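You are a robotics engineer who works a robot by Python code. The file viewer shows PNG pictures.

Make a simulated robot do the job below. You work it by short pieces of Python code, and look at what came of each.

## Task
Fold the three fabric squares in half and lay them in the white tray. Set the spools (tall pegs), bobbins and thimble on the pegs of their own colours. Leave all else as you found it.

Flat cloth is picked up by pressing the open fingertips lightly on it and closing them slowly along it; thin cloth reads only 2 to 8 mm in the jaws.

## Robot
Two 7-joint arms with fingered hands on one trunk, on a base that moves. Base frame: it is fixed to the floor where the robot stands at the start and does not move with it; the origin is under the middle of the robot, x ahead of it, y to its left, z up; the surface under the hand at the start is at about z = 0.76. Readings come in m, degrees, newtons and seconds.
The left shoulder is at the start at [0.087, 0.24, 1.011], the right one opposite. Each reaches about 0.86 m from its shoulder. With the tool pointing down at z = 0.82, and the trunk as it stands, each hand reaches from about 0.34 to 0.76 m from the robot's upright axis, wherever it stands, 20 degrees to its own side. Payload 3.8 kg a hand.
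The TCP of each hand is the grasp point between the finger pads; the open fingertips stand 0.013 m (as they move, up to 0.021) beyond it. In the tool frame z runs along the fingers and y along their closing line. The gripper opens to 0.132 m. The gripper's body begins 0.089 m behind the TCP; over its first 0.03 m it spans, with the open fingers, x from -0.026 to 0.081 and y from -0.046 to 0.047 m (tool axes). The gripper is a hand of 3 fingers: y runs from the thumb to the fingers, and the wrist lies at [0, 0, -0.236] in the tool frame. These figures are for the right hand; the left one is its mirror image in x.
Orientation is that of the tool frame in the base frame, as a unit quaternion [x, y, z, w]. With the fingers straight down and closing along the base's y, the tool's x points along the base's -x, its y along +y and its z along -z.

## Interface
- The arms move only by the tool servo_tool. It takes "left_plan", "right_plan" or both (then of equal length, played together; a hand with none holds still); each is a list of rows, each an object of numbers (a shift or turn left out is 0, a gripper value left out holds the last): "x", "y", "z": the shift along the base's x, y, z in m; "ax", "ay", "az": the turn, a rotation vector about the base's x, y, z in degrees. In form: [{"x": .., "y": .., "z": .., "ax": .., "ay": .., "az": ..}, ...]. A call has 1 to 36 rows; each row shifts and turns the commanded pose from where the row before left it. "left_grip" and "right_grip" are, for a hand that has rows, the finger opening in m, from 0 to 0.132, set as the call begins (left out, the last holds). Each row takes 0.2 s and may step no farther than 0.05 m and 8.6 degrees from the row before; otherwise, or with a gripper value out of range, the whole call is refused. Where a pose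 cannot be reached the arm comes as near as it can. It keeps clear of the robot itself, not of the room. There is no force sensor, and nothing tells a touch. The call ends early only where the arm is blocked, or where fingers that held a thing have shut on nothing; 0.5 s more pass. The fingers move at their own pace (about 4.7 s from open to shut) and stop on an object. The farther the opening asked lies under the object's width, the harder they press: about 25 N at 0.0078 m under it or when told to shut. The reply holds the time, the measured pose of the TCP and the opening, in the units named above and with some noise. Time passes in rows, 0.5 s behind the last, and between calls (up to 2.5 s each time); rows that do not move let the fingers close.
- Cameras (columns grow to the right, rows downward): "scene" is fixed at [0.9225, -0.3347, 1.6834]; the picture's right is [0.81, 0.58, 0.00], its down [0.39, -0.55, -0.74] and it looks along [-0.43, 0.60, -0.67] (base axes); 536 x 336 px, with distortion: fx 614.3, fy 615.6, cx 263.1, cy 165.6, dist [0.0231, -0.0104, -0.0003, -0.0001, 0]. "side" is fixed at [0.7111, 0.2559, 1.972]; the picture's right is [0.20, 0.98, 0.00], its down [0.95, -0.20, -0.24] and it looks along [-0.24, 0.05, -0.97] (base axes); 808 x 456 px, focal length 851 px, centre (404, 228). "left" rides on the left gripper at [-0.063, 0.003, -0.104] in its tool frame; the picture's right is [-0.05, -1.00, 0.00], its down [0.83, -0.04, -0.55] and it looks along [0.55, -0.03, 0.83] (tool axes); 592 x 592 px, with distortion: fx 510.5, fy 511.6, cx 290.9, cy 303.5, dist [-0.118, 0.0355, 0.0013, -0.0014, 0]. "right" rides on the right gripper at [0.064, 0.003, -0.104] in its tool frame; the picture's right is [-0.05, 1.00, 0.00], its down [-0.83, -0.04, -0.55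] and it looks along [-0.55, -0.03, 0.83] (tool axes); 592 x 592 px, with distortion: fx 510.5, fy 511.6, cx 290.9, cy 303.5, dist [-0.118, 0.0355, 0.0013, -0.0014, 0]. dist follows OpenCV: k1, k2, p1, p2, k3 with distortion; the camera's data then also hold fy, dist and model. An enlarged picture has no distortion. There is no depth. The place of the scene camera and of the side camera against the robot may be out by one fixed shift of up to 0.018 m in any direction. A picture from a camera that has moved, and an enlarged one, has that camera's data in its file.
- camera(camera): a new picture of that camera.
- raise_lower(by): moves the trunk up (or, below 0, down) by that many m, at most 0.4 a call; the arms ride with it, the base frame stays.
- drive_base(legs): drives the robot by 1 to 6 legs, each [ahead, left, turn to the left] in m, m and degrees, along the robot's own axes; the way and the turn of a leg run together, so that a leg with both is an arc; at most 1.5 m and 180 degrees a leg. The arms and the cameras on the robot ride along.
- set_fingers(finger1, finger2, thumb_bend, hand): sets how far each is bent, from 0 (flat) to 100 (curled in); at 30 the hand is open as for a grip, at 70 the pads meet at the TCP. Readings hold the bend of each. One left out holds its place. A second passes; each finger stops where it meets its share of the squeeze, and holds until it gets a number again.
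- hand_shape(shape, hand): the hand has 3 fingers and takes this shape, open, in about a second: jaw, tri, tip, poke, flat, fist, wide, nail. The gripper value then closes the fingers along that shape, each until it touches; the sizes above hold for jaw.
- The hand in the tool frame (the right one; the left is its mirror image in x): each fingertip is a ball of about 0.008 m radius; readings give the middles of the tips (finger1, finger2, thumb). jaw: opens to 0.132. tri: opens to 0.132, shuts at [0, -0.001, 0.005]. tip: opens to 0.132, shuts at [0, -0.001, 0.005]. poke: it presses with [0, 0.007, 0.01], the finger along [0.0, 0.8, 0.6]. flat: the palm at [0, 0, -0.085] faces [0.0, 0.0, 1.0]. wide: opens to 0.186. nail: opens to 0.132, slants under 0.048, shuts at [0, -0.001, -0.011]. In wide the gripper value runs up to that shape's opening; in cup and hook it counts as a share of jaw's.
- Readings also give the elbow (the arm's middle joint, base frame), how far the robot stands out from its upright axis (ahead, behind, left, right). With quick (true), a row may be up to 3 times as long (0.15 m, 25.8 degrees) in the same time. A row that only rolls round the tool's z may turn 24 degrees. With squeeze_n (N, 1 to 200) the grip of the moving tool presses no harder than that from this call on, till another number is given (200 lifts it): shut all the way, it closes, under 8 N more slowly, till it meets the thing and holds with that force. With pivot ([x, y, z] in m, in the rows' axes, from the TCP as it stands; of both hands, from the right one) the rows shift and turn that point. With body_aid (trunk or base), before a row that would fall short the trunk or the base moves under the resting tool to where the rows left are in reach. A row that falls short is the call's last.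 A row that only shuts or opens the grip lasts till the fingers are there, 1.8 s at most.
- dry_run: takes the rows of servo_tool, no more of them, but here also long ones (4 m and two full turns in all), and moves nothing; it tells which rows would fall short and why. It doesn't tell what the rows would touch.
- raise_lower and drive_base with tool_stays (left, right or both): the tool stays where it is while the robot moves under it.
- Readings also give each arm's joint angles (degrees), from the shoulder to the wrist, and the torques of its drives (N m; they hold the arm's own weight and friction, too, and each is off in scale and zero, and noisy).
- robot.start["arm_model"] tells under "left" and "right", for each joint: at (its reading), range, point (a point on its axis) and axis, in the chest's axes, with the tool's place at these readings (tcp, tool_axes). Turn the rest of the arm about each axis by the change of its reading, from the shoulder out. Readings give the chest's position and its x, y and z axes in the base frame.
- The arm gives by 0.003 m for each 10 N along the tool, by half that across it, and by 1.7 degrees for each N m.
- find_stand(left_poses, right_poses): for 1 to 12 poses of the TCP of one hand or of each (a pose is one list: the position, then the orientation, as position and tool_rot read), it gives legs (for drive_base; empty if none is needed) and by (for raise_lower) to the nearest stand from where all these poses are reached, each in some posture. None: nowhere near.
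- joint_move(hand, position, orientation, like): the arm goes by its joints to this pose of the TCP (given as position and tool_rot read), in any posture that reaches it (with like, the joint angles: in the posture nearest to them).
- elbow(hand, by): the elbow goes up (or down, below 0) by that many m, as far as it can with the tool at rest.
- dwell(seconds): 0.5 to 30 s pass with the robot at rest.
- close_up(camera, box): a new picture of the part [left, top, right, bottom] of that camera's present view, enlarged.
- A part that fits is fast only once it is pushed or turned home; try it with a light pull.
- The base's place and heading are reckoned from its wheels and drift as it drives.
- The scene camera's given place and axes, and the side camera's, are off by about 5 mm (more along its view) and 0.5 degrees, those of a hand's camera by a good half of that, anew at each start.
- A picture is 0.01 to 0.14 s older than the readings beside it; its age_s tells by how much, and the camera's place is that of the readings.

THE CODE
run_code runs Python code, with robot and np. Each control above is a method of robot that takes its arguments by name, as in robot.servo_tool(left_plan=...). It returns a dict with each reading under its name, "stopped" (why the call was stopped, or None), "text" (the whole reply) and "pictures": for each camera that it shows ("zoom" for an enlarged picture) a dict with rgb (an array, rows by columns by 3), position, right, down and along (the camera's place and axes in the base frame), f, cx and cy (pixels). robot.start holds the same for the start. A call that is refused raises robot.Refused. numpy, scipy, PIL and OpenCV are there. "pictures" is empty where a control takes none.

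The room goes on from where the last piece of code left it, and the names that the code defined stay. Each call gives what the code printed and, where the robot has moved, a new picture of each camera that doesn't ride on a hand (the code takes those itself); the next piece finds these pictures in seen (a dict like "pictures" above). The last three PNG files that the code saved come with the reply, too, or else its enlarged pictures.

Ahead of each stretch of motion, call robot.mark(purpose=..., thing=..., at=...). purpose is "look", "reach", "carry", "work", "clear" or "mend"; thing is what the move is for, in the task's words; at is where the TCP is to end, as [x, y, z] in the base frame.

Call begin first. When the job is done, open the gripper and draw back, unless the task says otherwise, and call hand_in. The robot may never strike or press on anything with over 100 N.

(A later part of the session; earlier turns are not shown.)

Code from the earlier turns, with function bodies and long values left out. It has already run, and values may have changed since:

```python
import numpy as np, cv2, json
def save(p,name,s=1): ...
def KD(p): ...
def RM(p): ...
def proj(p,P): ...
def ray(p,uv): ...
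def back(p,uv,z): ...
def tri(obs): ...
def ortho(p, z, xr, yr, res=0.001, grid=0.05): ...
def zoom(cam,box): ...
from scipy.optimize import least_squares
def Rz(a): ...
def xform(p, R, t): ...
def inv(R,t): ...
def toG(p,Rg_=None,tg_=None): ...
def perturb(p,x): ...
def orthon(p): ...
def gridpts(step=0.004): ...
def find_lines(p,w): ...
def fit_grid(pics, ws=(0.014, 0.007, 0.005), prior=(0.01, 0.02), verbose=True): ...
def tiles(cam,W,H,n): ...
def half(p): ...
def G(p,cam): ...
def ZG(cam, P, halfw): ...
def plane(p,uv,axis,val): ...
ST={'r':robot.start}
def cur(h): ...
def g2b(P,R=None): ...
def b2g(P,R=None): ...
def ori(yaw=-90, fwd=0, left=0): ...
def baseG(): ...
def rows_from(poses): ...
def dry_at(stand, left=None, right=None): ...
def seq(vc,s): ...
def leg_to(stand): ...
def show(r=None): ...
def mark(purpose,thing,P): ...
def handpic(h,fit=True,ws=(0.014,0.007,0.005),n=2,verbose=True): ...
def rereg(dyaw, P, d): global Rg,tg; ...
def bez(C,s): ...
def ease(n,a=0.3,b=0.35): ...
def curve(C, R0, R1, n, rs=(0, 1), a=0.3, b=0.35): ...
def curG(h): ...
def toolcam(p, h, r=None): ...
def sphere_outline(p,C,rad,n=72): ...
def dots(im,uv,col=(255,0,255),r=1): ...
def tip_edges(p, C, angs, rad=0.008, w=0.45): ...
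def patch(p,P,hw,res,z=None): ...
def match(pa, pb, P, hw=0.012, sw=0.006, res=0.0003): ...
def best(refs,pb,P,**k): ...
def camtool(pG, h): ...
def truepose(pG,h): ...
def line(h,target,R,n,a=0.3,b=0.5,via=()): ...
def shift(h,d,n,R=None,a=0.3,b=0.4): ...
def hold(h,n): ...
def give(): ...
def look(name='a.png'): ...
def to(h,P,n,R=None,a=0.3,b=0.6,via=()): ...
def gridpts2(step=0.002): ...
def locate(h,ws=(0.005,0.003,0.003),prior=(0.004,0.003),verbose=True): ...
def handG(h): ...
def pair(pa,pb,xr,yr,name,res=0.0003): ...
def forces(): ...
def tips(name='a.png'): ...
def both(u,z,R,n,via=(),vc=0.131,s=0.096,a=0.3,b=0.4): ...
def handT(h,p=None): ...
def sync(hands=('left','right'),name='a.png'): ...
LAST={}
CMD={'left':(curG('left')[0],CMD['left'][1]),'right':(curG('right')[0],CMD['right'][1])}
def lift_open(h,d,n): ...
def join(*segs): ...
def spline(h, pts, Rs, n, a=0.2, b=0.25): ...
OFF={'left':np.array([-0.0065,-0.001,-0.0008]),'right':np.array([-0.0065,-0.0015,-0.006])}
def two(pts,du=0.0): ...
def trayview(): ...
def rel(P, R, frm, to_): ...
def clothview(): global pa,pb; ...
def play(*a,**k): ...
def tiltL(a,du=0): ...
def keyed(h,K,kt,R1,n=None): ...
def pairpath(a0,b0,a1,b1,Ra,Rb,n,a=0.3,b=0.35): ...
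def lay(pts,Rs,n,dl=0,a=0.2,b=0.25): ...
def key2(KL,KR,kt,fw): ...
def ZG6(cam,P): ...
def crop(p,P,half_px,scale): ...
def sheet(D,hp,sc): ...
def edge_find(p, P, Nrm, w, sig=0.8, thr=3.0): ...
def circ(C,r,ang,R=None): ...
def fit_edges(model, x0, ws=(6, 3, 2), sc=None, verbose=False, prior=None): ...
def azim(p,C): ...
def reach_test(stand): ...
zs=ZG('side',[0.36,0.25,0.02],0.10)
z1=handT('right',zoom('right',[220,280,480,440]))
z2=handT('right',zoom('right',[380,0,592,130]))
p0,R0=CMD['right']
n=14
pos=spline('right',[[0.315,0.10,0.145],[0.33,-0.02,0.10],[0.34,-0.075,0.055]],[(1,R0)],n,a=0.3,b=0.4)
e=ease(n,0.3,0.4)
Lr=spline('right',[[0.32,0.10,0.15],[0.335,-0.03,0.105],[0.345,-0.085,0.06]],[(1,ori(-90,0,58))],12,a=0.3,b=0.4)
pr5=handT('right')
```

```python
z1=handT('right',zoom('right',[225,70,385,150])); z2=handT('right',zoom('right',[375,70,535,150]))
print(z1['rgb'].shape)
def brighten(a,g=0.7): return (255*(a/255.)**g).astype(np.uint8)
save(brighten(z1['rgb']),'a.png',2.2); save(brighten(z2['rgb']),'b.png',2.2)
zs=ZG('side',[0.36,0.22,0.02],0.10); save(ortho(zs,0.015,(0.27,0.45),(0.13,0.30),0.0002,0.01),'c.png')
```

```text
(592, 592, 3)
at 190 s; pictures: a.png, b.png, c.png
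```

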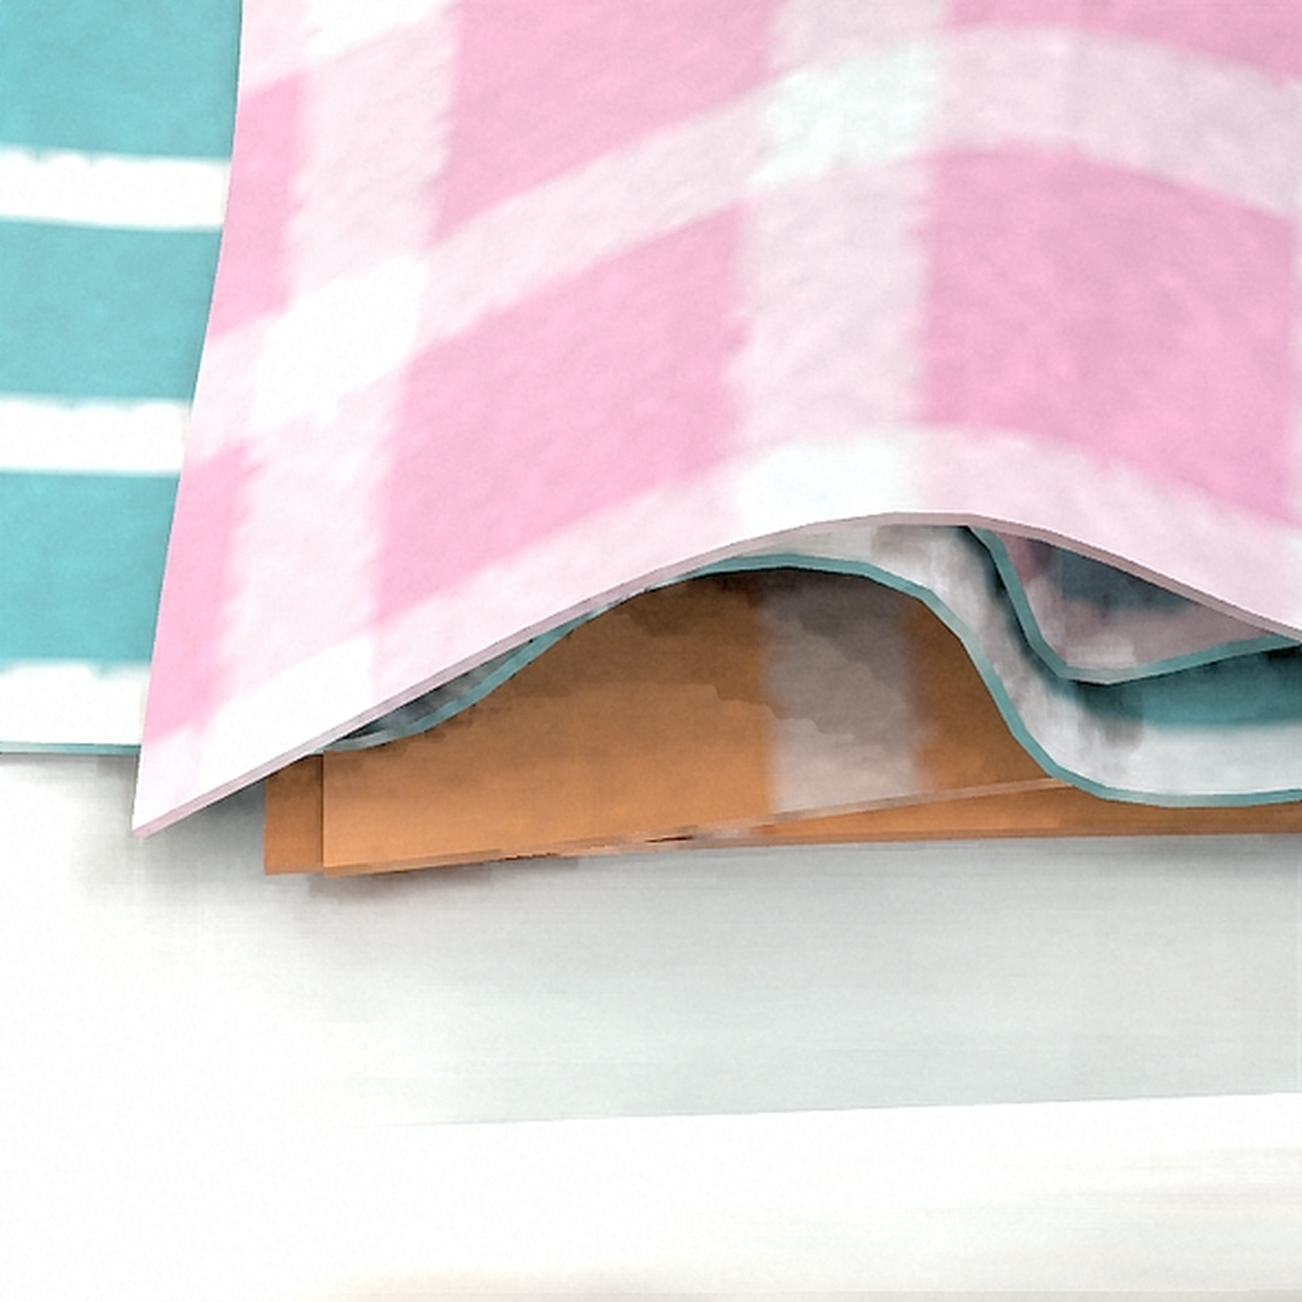

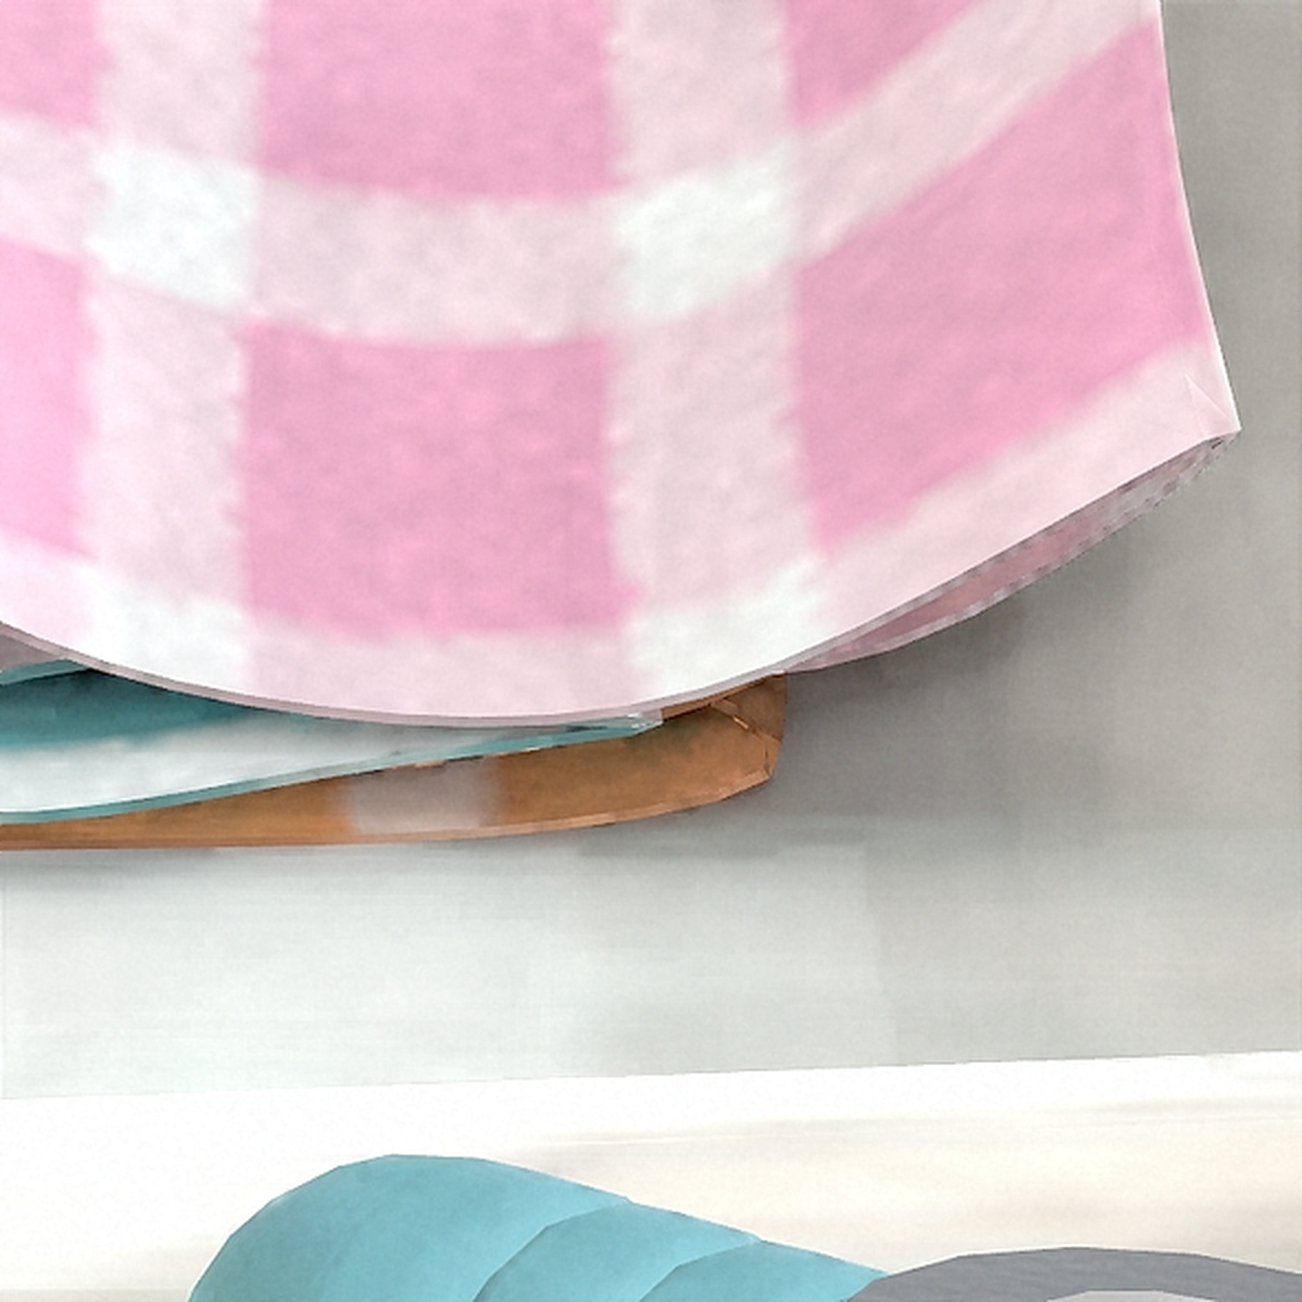

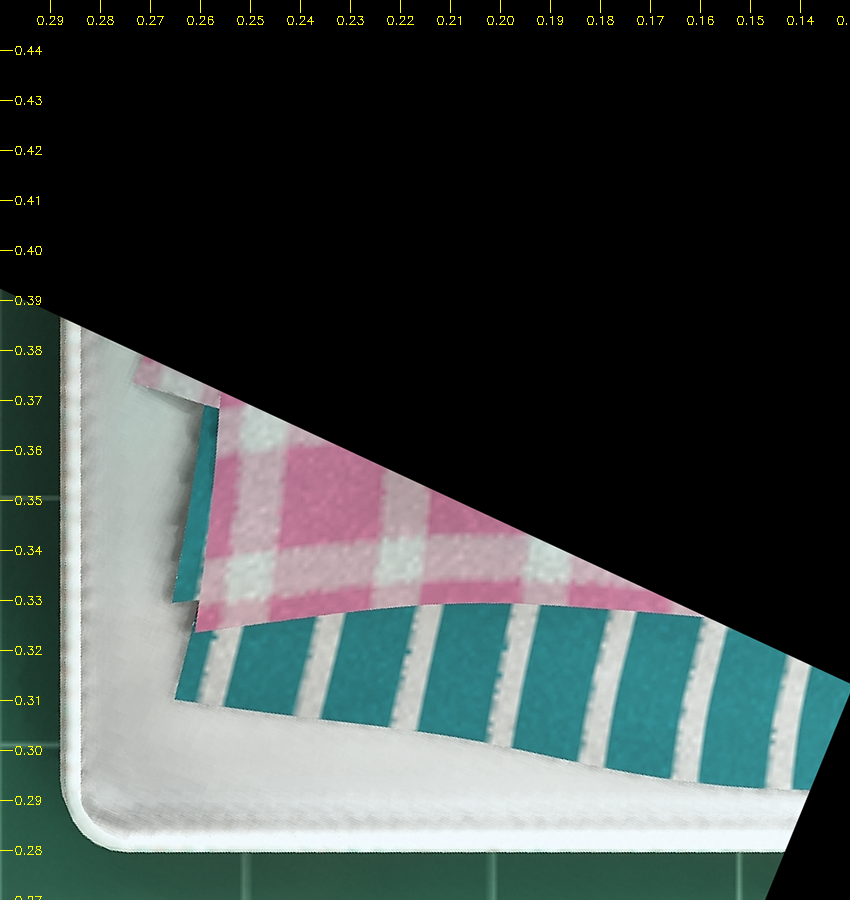

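```python
P,R=curG('left'); P=P+OFF['left']
zc=ZG('scene',P+[0,0,0.06],0.16); save(zc,'a.png',2.4); zs=ZG('side',P+[0,0,0.04],0.10); save(zs,'b.png',1.6)
zl=handT('left'); save(zl,'c.png',1.6); print(P,ST['r']['left_fingertips'])
```

```text
[0.1592 0.6433 0.15  ] [[-0.012, 0.0284, 0.0055], [0.0121, 0.0282, 0.0055], [0.0, -0.0288, 0.0036]]
at 190 s; pictures: a.png, b.png, c.png
```

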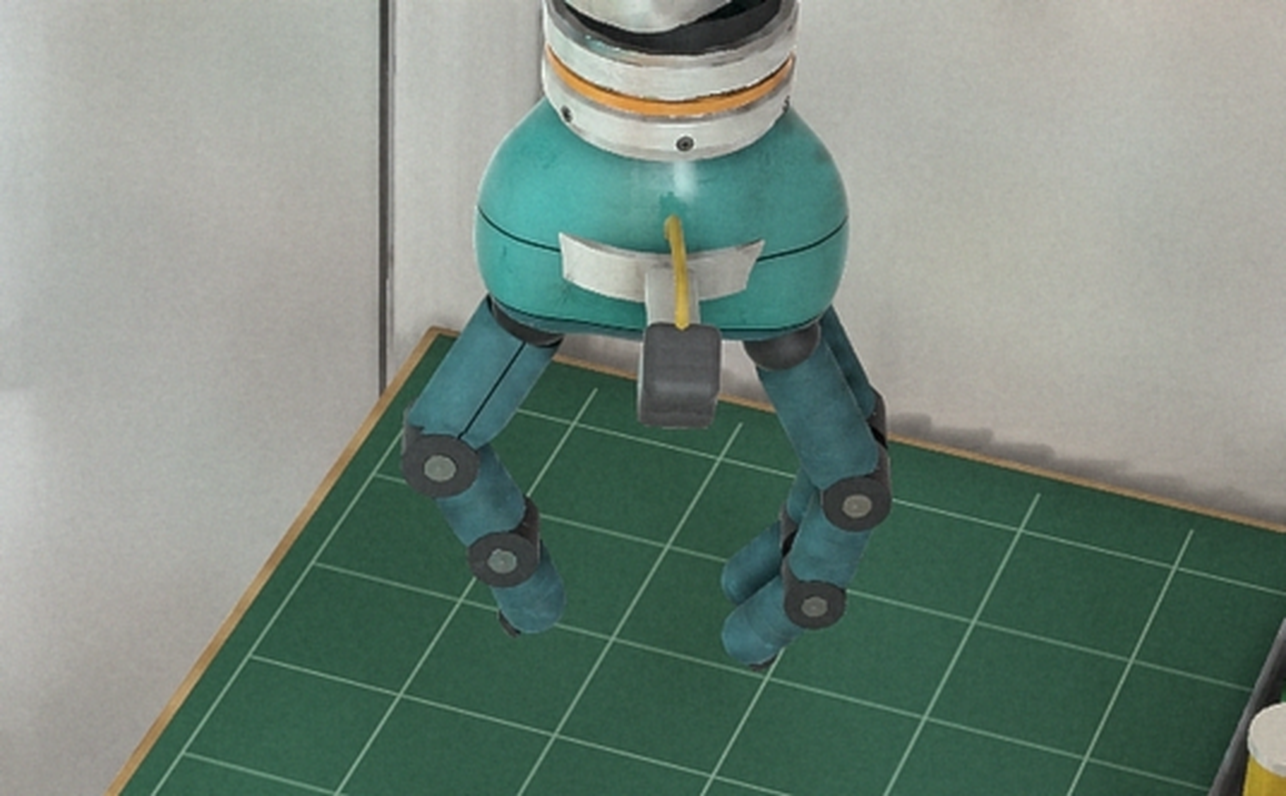

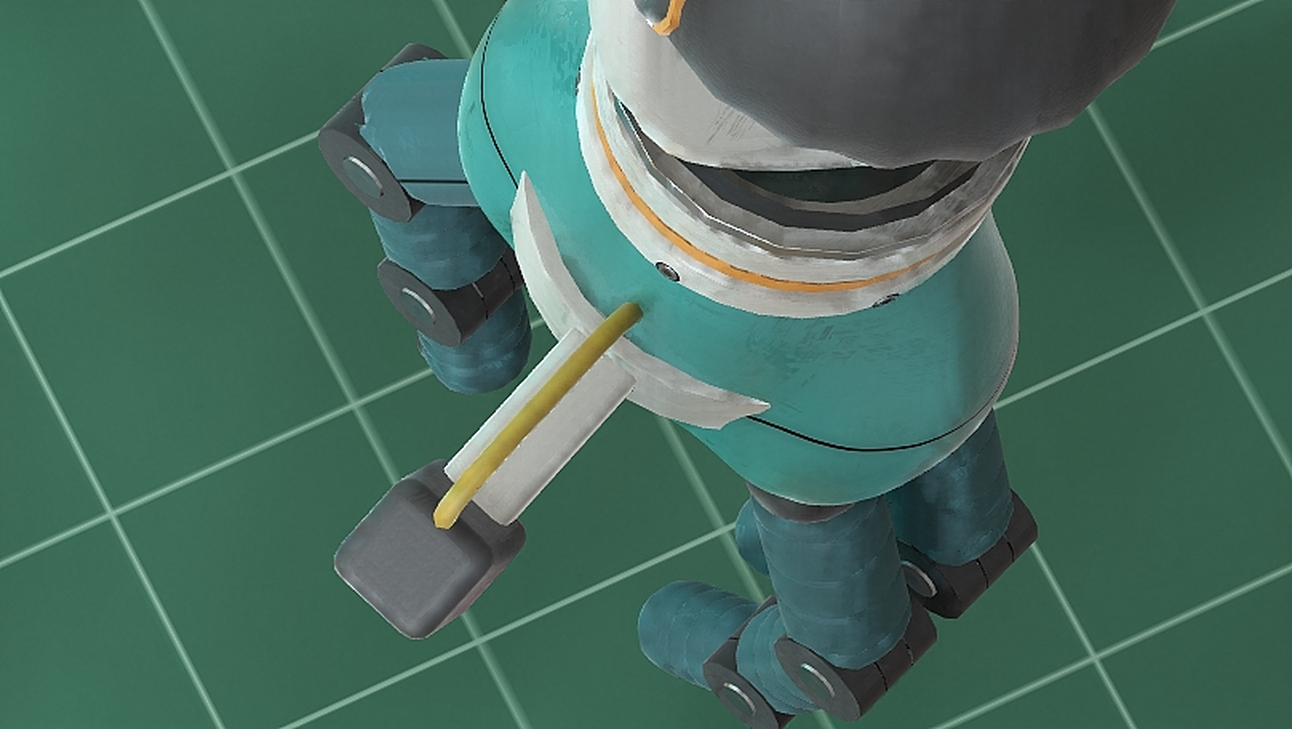

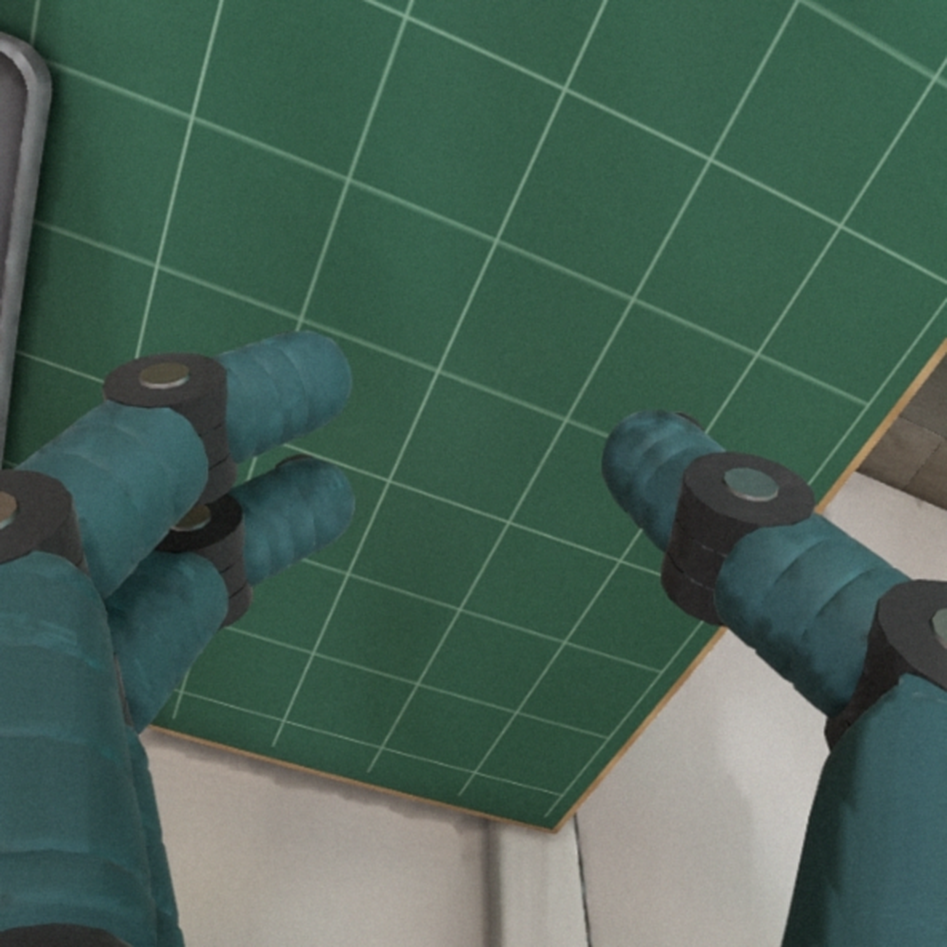

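```python
pg,x=locate('left',ws=(0.007,0.004,0.003)); Pt,Rt=truepose(pg,'left'); print(Pt,Pt-curG('left')[0])
for nm,a,b,c in [('thumb k1',(438,468),(363,175),None),('thumb k2',(501,560),(418,302),(751,483)),('finger k1',(856,505),(818,680),None),('finger k2',(814,606),(737,697),(163,374)),('thumb tip',(531,600),(478,347),(655,465)),('finger tip',(752,638),(688,628),(300,382))]:
    o=[(zc,np.array(a)/2.4),(zs,np.array(b)/1.6)]+([(pg,np.array(c)/1.6)] if c else [])
    X,e=tri(o); print(nm,Rt.inv().apply(X-Pt).round(4),np.round(e,4))
d=np.linalg.norm(zc['position']-Pt)/zc['f']/2.4; print('mm/px',d*1000,'thumb k1 r',38*d,'k2',34*d,'finger k1',33*d,'k2',30*d,'body half',186*d,'flange',127*d)
```

```text
n 1159 med|r| mm 0.028 rot deg [ 0.19 -0.51  0.04] shift mm [ 1.1  0.9 -0.2] sd [0.1 0.1 0.1]
[0.1602 0.6439 0.1505] [-0.0068 -0.0012 -0.0005]
thumb k1 [-0.0106 -0.0527 -0.0449] [0.0001 0.0001]
thumb k2 [-0.0096 -0.0366 -0.0153] [0.0001 0.0002 0.0003]
finger k1 [-0.0205  0.052  -0.0439] [0. 0.]
finger k2 [-0.0205  0.0433 -0.0117] [0.0002 0.0003 0.0002]
thumb tip [-0.0009 -0.0281  0.0039] [0.0005 0.0009 0.0007]
finger tip [-0.0111  0.0287  0.0067] [0.0002 0.0003 0.0004]
mm/px 0.26054885394858085 thumb k1 r 0.009900856450046071 k2 0.008858661034251748 finger k1 0.008598112180303168 k2 0.007816465618457426 body half 0.048462086834436036 flange 0.03308970445146977
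at 190 s; pictures: 687_zoom.png, 688_zoom.png, 689_zoom.png
```

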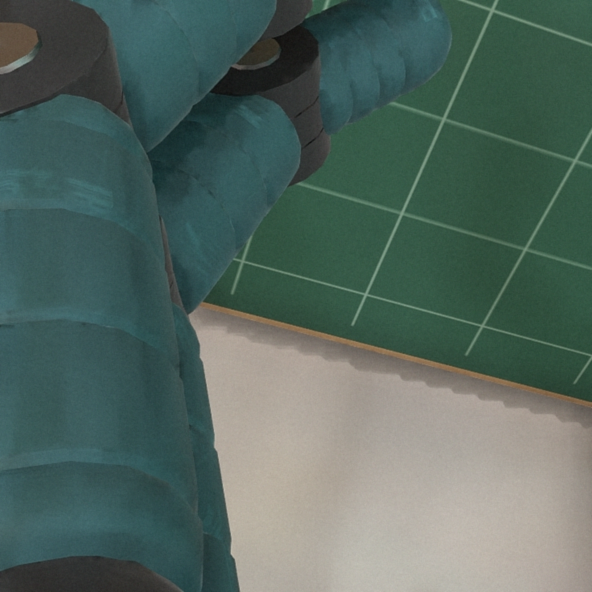

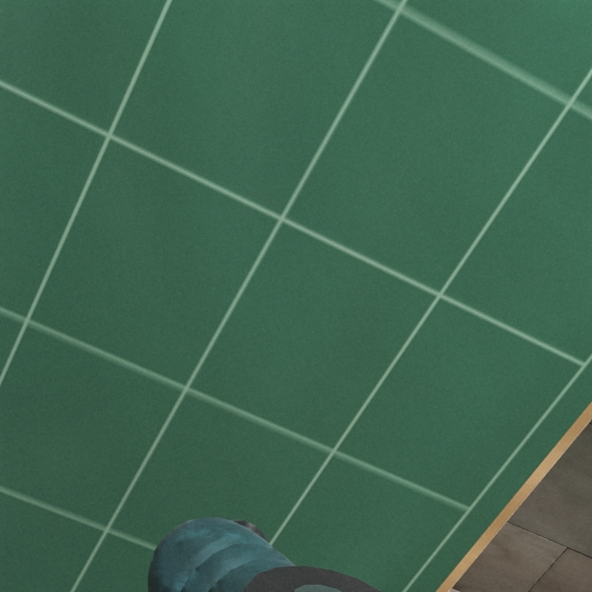

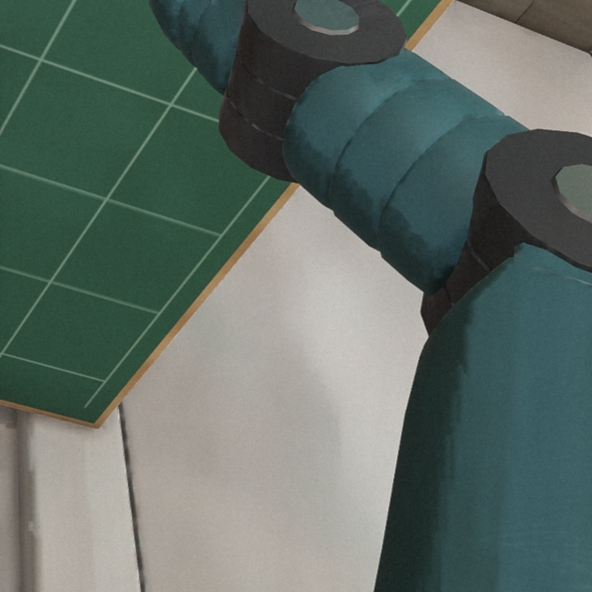

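```python
def pose_tf(T,F,rise=0.005):
    # thumb ball at T, inner finger ball at F, outer finger higher by rise
    T=np.array(T,float);F=np.array(F,float); L=np.linalg.norm(F-T); D=np.sqrt(L*L-0.012**2-0.002**2)
    t=np.array([0,-D/2-0.0003,0.0035]); f=np.array([-0.012,D/2-0.0003,0.0055]); g=f+[0.024,0,0]
    def r(x):
        R=ori(*x); return np.r_[R.apply(f-t)-(F-T),R.apply(g-f)[2]-rise]
    x=least_squares(r,[-110,5,10],x_scale=1).x; R=ori(*x); return T-R.apply(t),R,D-0.017,x
T=[0.381,0.2675,0.013]
for F in ([0.408,0.238,0.018],[0.44,0.236,0.0165]): print(pose_tf(T,F)[::2],pose_tf(T,F)[3])
P,R,op,x=pose_tf(T,[0.408,0.238,0.018])
mark('mend','pink fabric square',P)
Ll=spline('left',[[0.27,0.47,0.145],[0.365,0.30,0.115],P+[0,0,0.045]],[(1,R)],17,a=0.3,b=0.45)
play(Ll,None,dry=True); play(Ll,None,lg=round(op,4))
sync(('left',)); pg=LAST['left']; save(pg,'a.png',1.7); save(ortho(pg,0.012,(0.30,0.49),(0.17,0.30),0.0002,0.01),'b.png')
```

```text
(array([0.3961, 0.2575, 0.0211]), np.float64(0.021421998906876245)) [-119.5682   18.3814    3.5278]
(array([0.4117, 0.2565, 0.0204]), np.float64(0.04885969936159747)) [-107.6235   10.2998    9.3766]
left 17 max step 0.0385 4.24
every row is in reach
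left fingertips at the last pose, as now bent (base frame): [[0.756, 0.166, 0.825], [0.762, 0.189, 0.83], [0.706, 0.194, 0.814]]
t 194.2 stopped None base [-0.259  0.175 -0.38 ]
left G [0.4032 0.2589 0.067 ] z [ 0.316  0.066 -0.946] y [ 0.831 -0.5    0.243] open 0.0202 bend [64.0, 63.0, 64.0] elbowG [0.156 0.488 0.289] q [117.7, 45.4, -75.5, 79.2, 75.2, -84.3, 31.8]
right G [ 0.3501 -0.0838  0.0672] z [ 0.004  0.848 -0.529] y [ 1.    -0.004  0.001] open 0.0494 bend [55.0, 55.0, 55.0] elbowG [ 0.052 -0.297  0.227] q [88.0, 72.1, -57.4, 60.5, 145.1, -79.6, -1.0]
n 104 med|r| mm 0.048 rot deg [-0.19 -0.02  0.05] shift mm [ 0.5  0.1 -1.6] sd [1.1 0.5 0.5]
left true [0.4013 0.2589 0.0652] OFF [-2.7  -0.45 -1.86] z [ 0.3127  0.052  -0.9484] y [ 0.8325 -0.4958  0.2473]
at 194 s; pictures: scene, side, a.png, b.png
```

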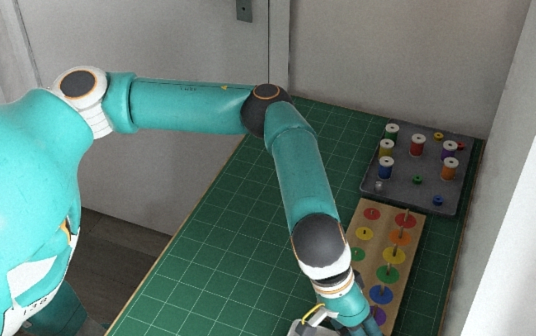

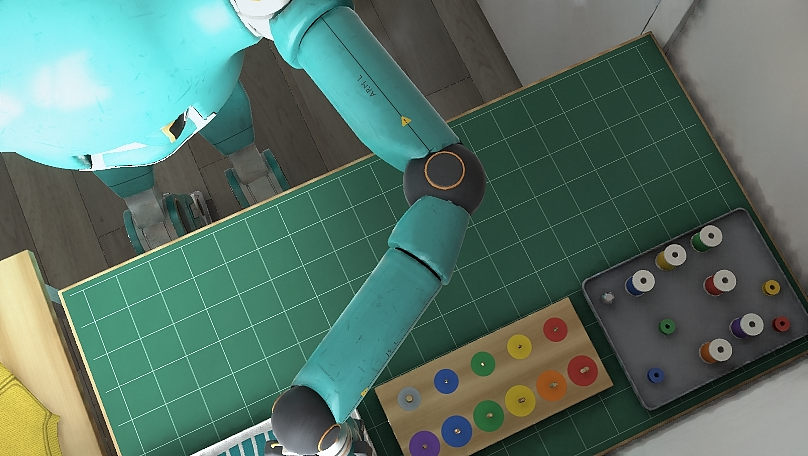

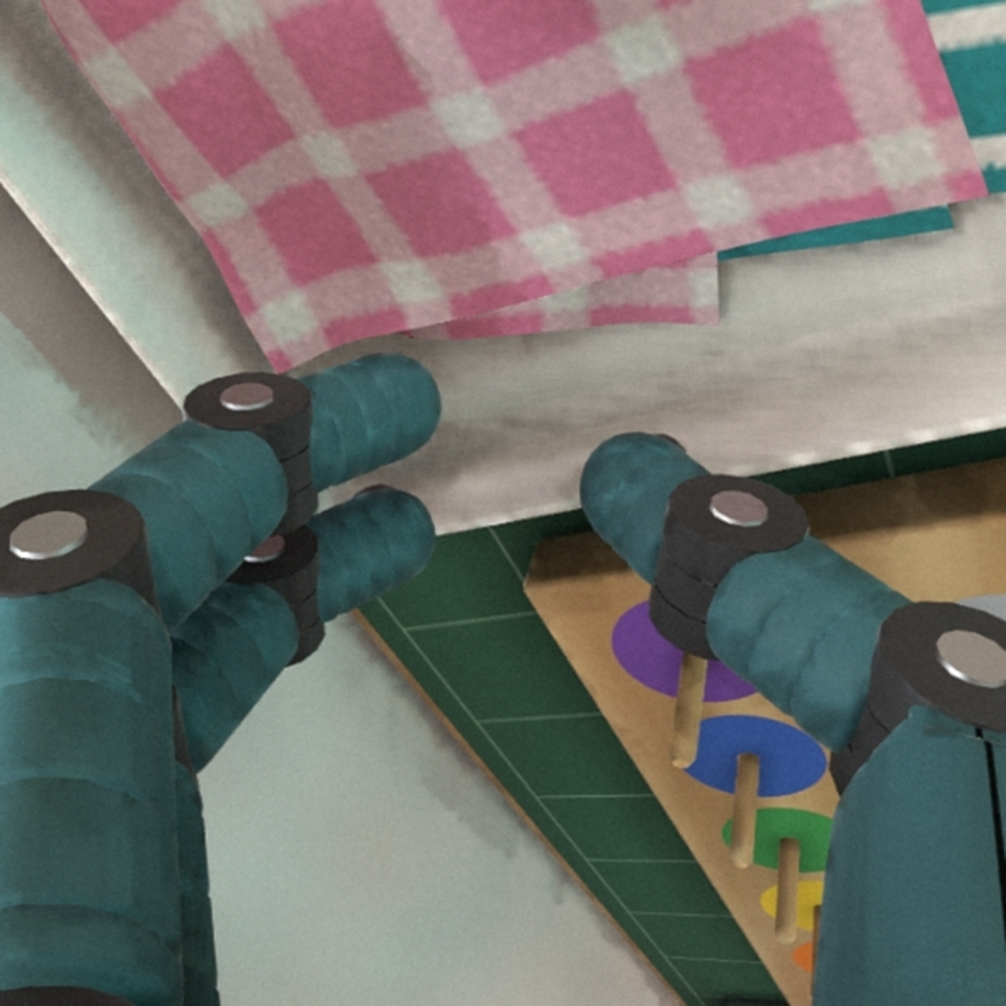

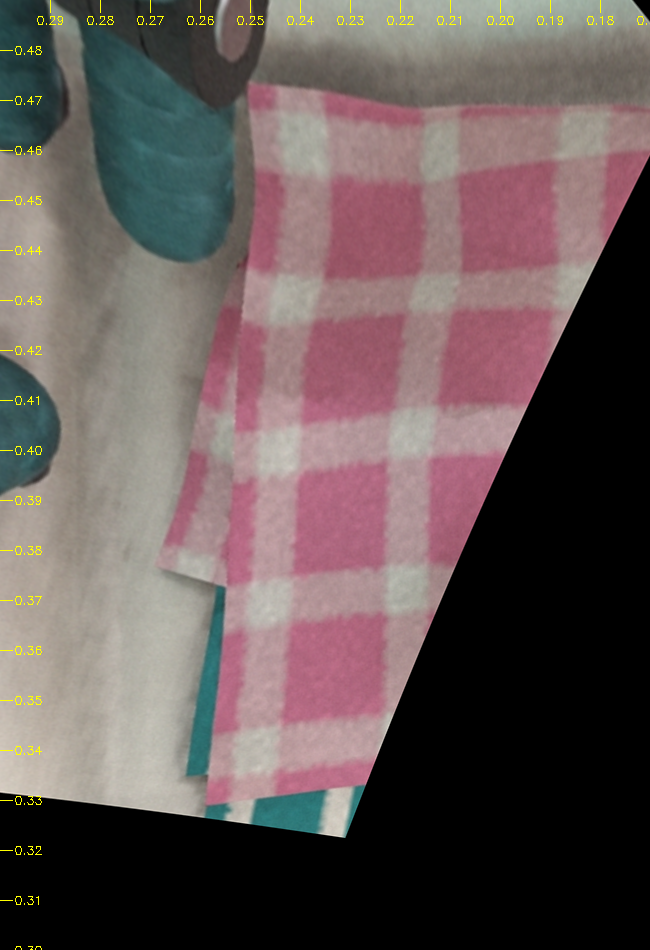

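```python
OFF['left']=np.array([-0.008,0.0005,-0.0015])
T=np.array([0.380,0.2665,0.0125]); F0=np.array([0.406,0.238,0.0185]); F1=np.array([0.437,0.237,0.0175])
P,R,op,x=pose_tf(T,F0); print(P,op,x)
Ll=line('left',P,R,7,a=0.2,b=0.7,via=[P+[0,0,0.025]])
play(Ll,None); print(give())
pa=handT('left'); save(pa,'a.png',1.7); save(ZG('side',[0.34,0.24,0.02],0.07),'b.png',1.4)
```

```text
[0.3944 0.2571 0.0211] 0.020097843603099123 [-118.8298   20.2177    2.7894]
t 195.9 stopped None base [-0.259  0.176 -0.38 ]
left G [0.4017 0.2558 0.0247] z [ 0.348  0.05  -0.936] y [ 0.826 -0.489  0.281] open 0.0205 bend [64.0, 63.0, 63.0] elbowG [0.155 0.492 0.265] q [113.3, 45.1, -76.4, 81.8, 70.1, -79.9, 35.7]
right G [ 0.3497 -0.0837  0.0675] z [ 0.004  0.848 -0.529] y [ 1.    -0.004  0.001] open 0.0494 bend [55.0, 55.0, 55.0] elbowG [ 0.052 -0.297  0.227] q [88.0, 72.1, -57.4, 60.5, 145.2, -79.6, -1.0]
{'left': array([-0.64, -0.82,  2.15]), 'right': array([-1.73, -0.27,  0.93])}
at 196 s; pictures: scene, side, a.png, b.png
```

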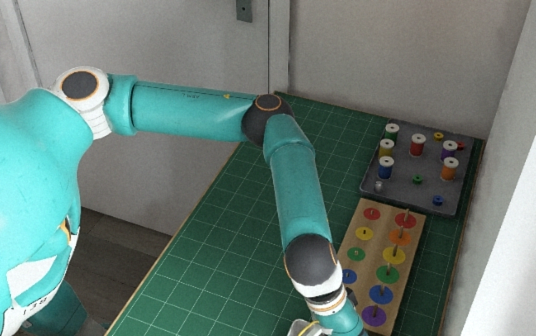

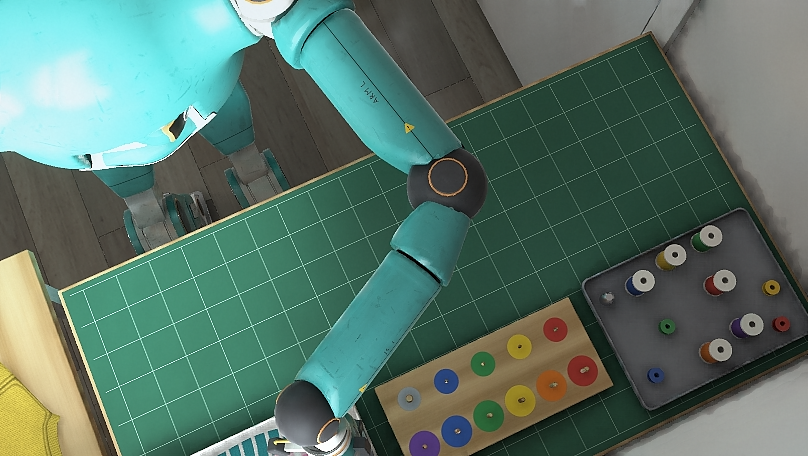

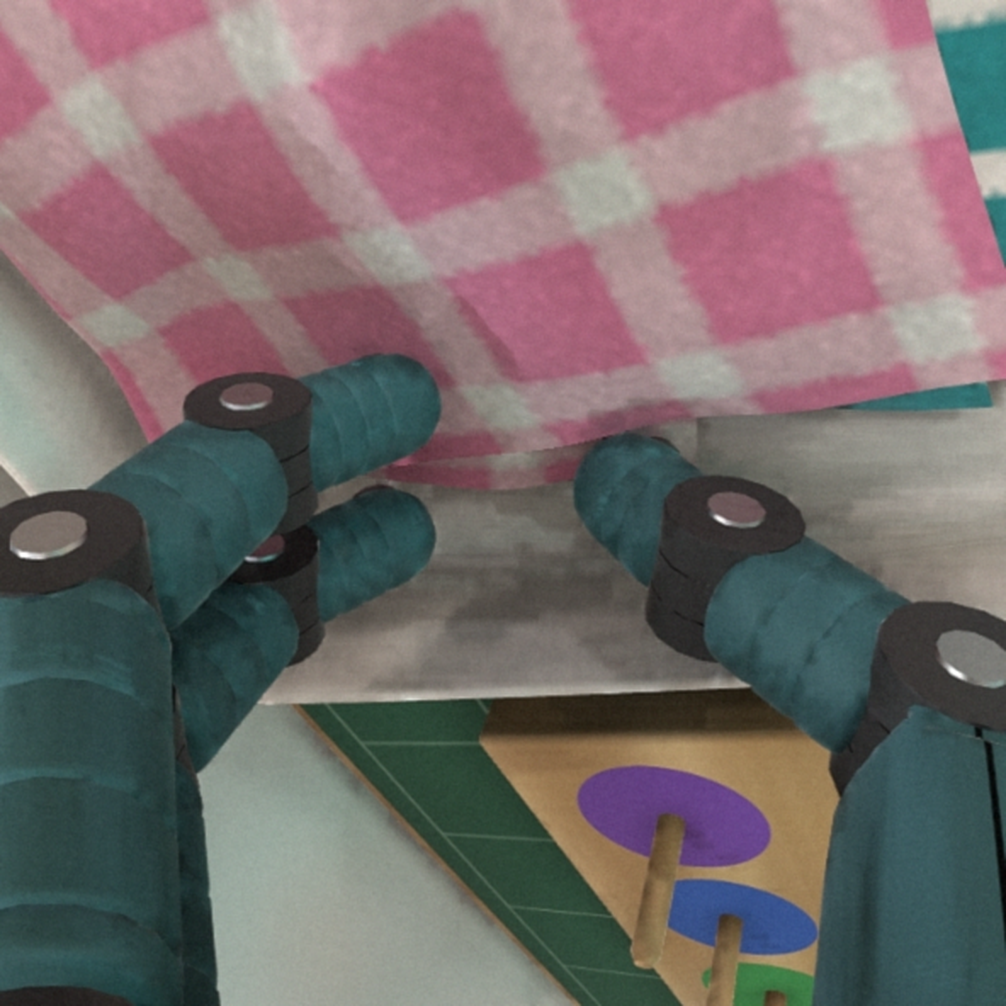

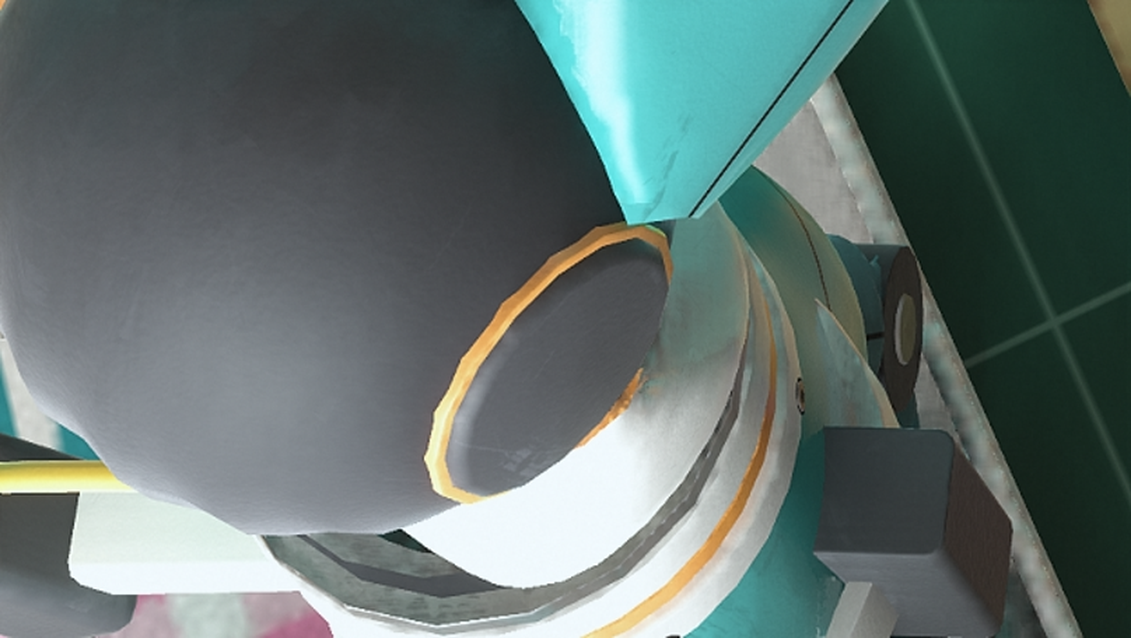

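```python
ks_=[0,0.2,0.4,0.6,0.8,1,1]
Ll=[CMD['left']]
for k in ks_[1:]:
    P,R,op,x=pose_tf(T+[0,0,0.0003],F0+(F1-F0)*k); Ll.append((P-OFF['left'],R))
print(op)
play(Ll,None,dry=True); play(Ll,None,lg=round(op,4)); print(give())
pa=handT('left'); save(pa,'a.png',1.7); save(ortho(pa,0.010,(0.30,0.49),(0.17,0.30),0.0002,0.01),'b.png')
```

```text
0.046192879345698434
left 6 max step 0.0031 4.78
every row is in reach
left fingertips at the last pose, as now bent (base frame): [[0.764, 0.173, 0.775], [0.765, 0.197, 0.78], [0.727, 0.187, 0.774]]
t 197.6 stopped None base [-0.259  0.175 -0.38 ]
left G [0.4159 0.2556 0.0235] z [ 0.196  0.16  -0.967] y [ 0.946 -0.292  0.143] open 0.0392 bend [62.0, 62.0, 57.0] elbowG [0.164 0.435 0.264] q [116.1, 35.0, -76.2, 61.5, 75.4, -88.2, 36.4]
right G [ 0.3499 -0.0838  0.0673] z [ 0.004  0.848 -0.529] y [ 1.    -0.004  0.001] open 0.0494 bend [55.0, 55.0, 55.0] elbowG [ 0.052 -0.297  0.227] q [88.0, 72.1, -57.4, 60.5, 145.2, -79.6, -1.0]
{'left': array([-1.52, -0.53,  1.2 ]), 'right': array([-1.53, -0.31,  0.73])}
at 198 s; pictures: scene, side, a.png, b.png
```

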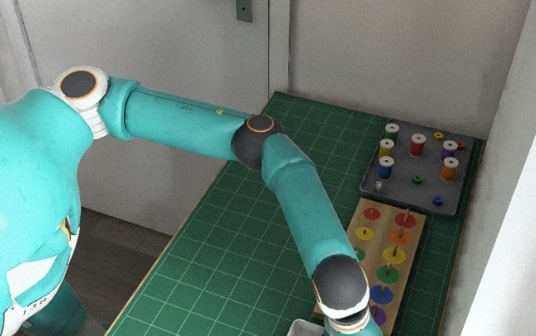

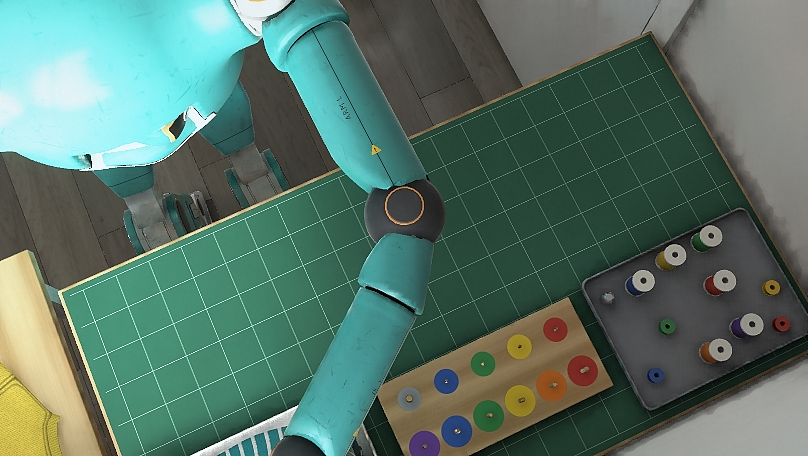

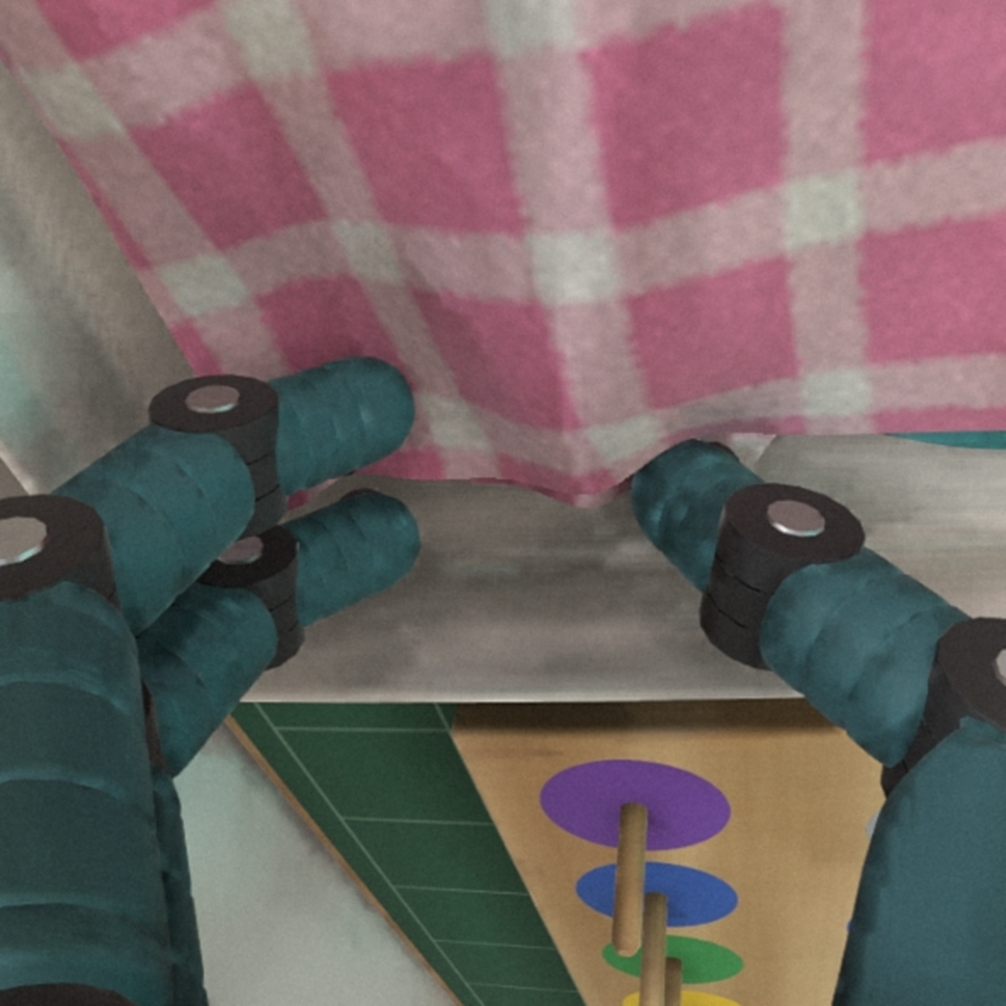

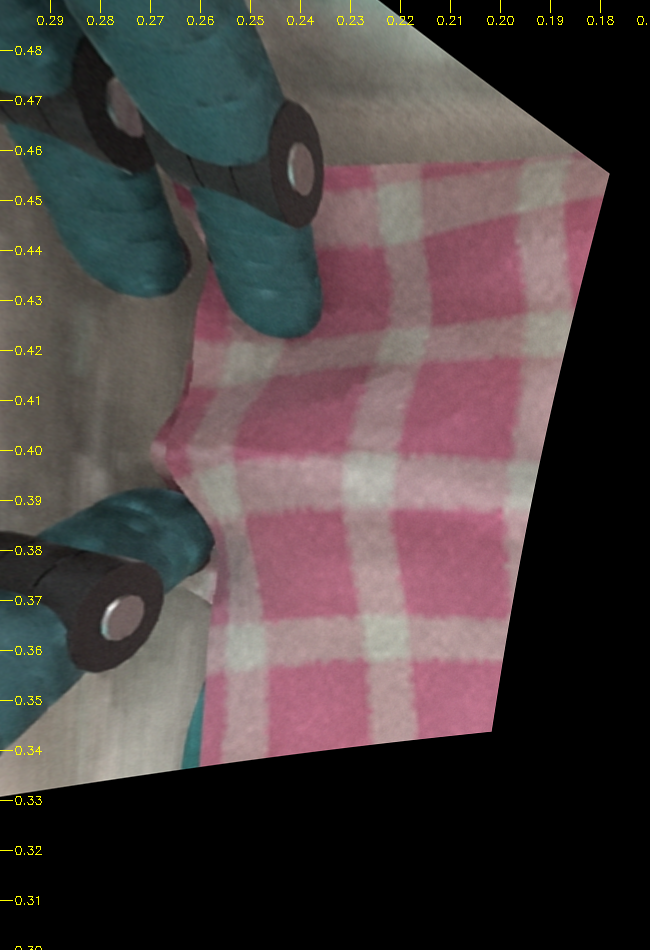

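```python
F0=np.array([0.403,0.238,0.0135]); F1=np.array([0.437,0.237,0.0130]); T1=T+[0,0,0.0004]
Ll=[CMD['left']]
for F in ([0.430,0.237,0.0215],[0.421,0.237,0.024],[0.412,0.2375,0.024],[0.405,0.238,0.022],[0.403,0.238,0.018],[0.403,0.238,0.015],F0):
    P,R,op,x=pose_tf(T1,F); Ll.append((P-OFF['left'],R))
print(op,x); play(Ll,None,dry=True); play(Ll,None,lg=round(op,4),squeeze_n=20); print(give(),ST['r']['left_fingertips'])
pa=handT('left'); save(pa,'a.png',1.7); save(ortho(pa,0.010,(0.30,0.49),(0.17,0.30),0.0002,0.01),'b.png')
```

```text
0.017548661334413553 [-122.2007   13.5683    5.7103]
left 7 max step 0.0048 5.92
every row is in reach
left fingertips at the last pose, as now bent (base frame): [[0.748, 0.164, 0.775], [0.754, 0.186, 0.779], [0.705, 0.192, 0.772]]
t 199.8 stopped None base [-0.259  0.175 -0.38 ]
left G [0.4012 0.2549 0.0233] z [ 0.239  0.097 -0.966] y [ 0.829 -0.538  0.151] open 0.0113 bend [70.0, 70.0, 65.0] elbowG [0.161 0.467 0.27 ] q [115.6, 40.9, -77.7, 72.6, 76.5, -83.9, 26.6]
right G [ 0.3499 -0.0838  0.0673] z [ 0.004  0.848 -0.529] y [ 1.    -0.004  0.001] open 0.0494 bend [55.0, 55.0, 55.0] elbowG [ 0.052 -0.297  0.226] q [88.0, 72.1, -57.4, 60.5, 145.1, -79.6, -0.9]
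{'left': array([-0.54, -1.27,  2.95]), 'right': array([-1.53, -0.31,  0.73])} [[-0.0124, 0.0094, 0.0039], [0.0122, 0.0077, 0.0053], [-0.0002, -0.0161, 0.0027]]
at 200 s; pictures: scene, side, a.png, b.png
```

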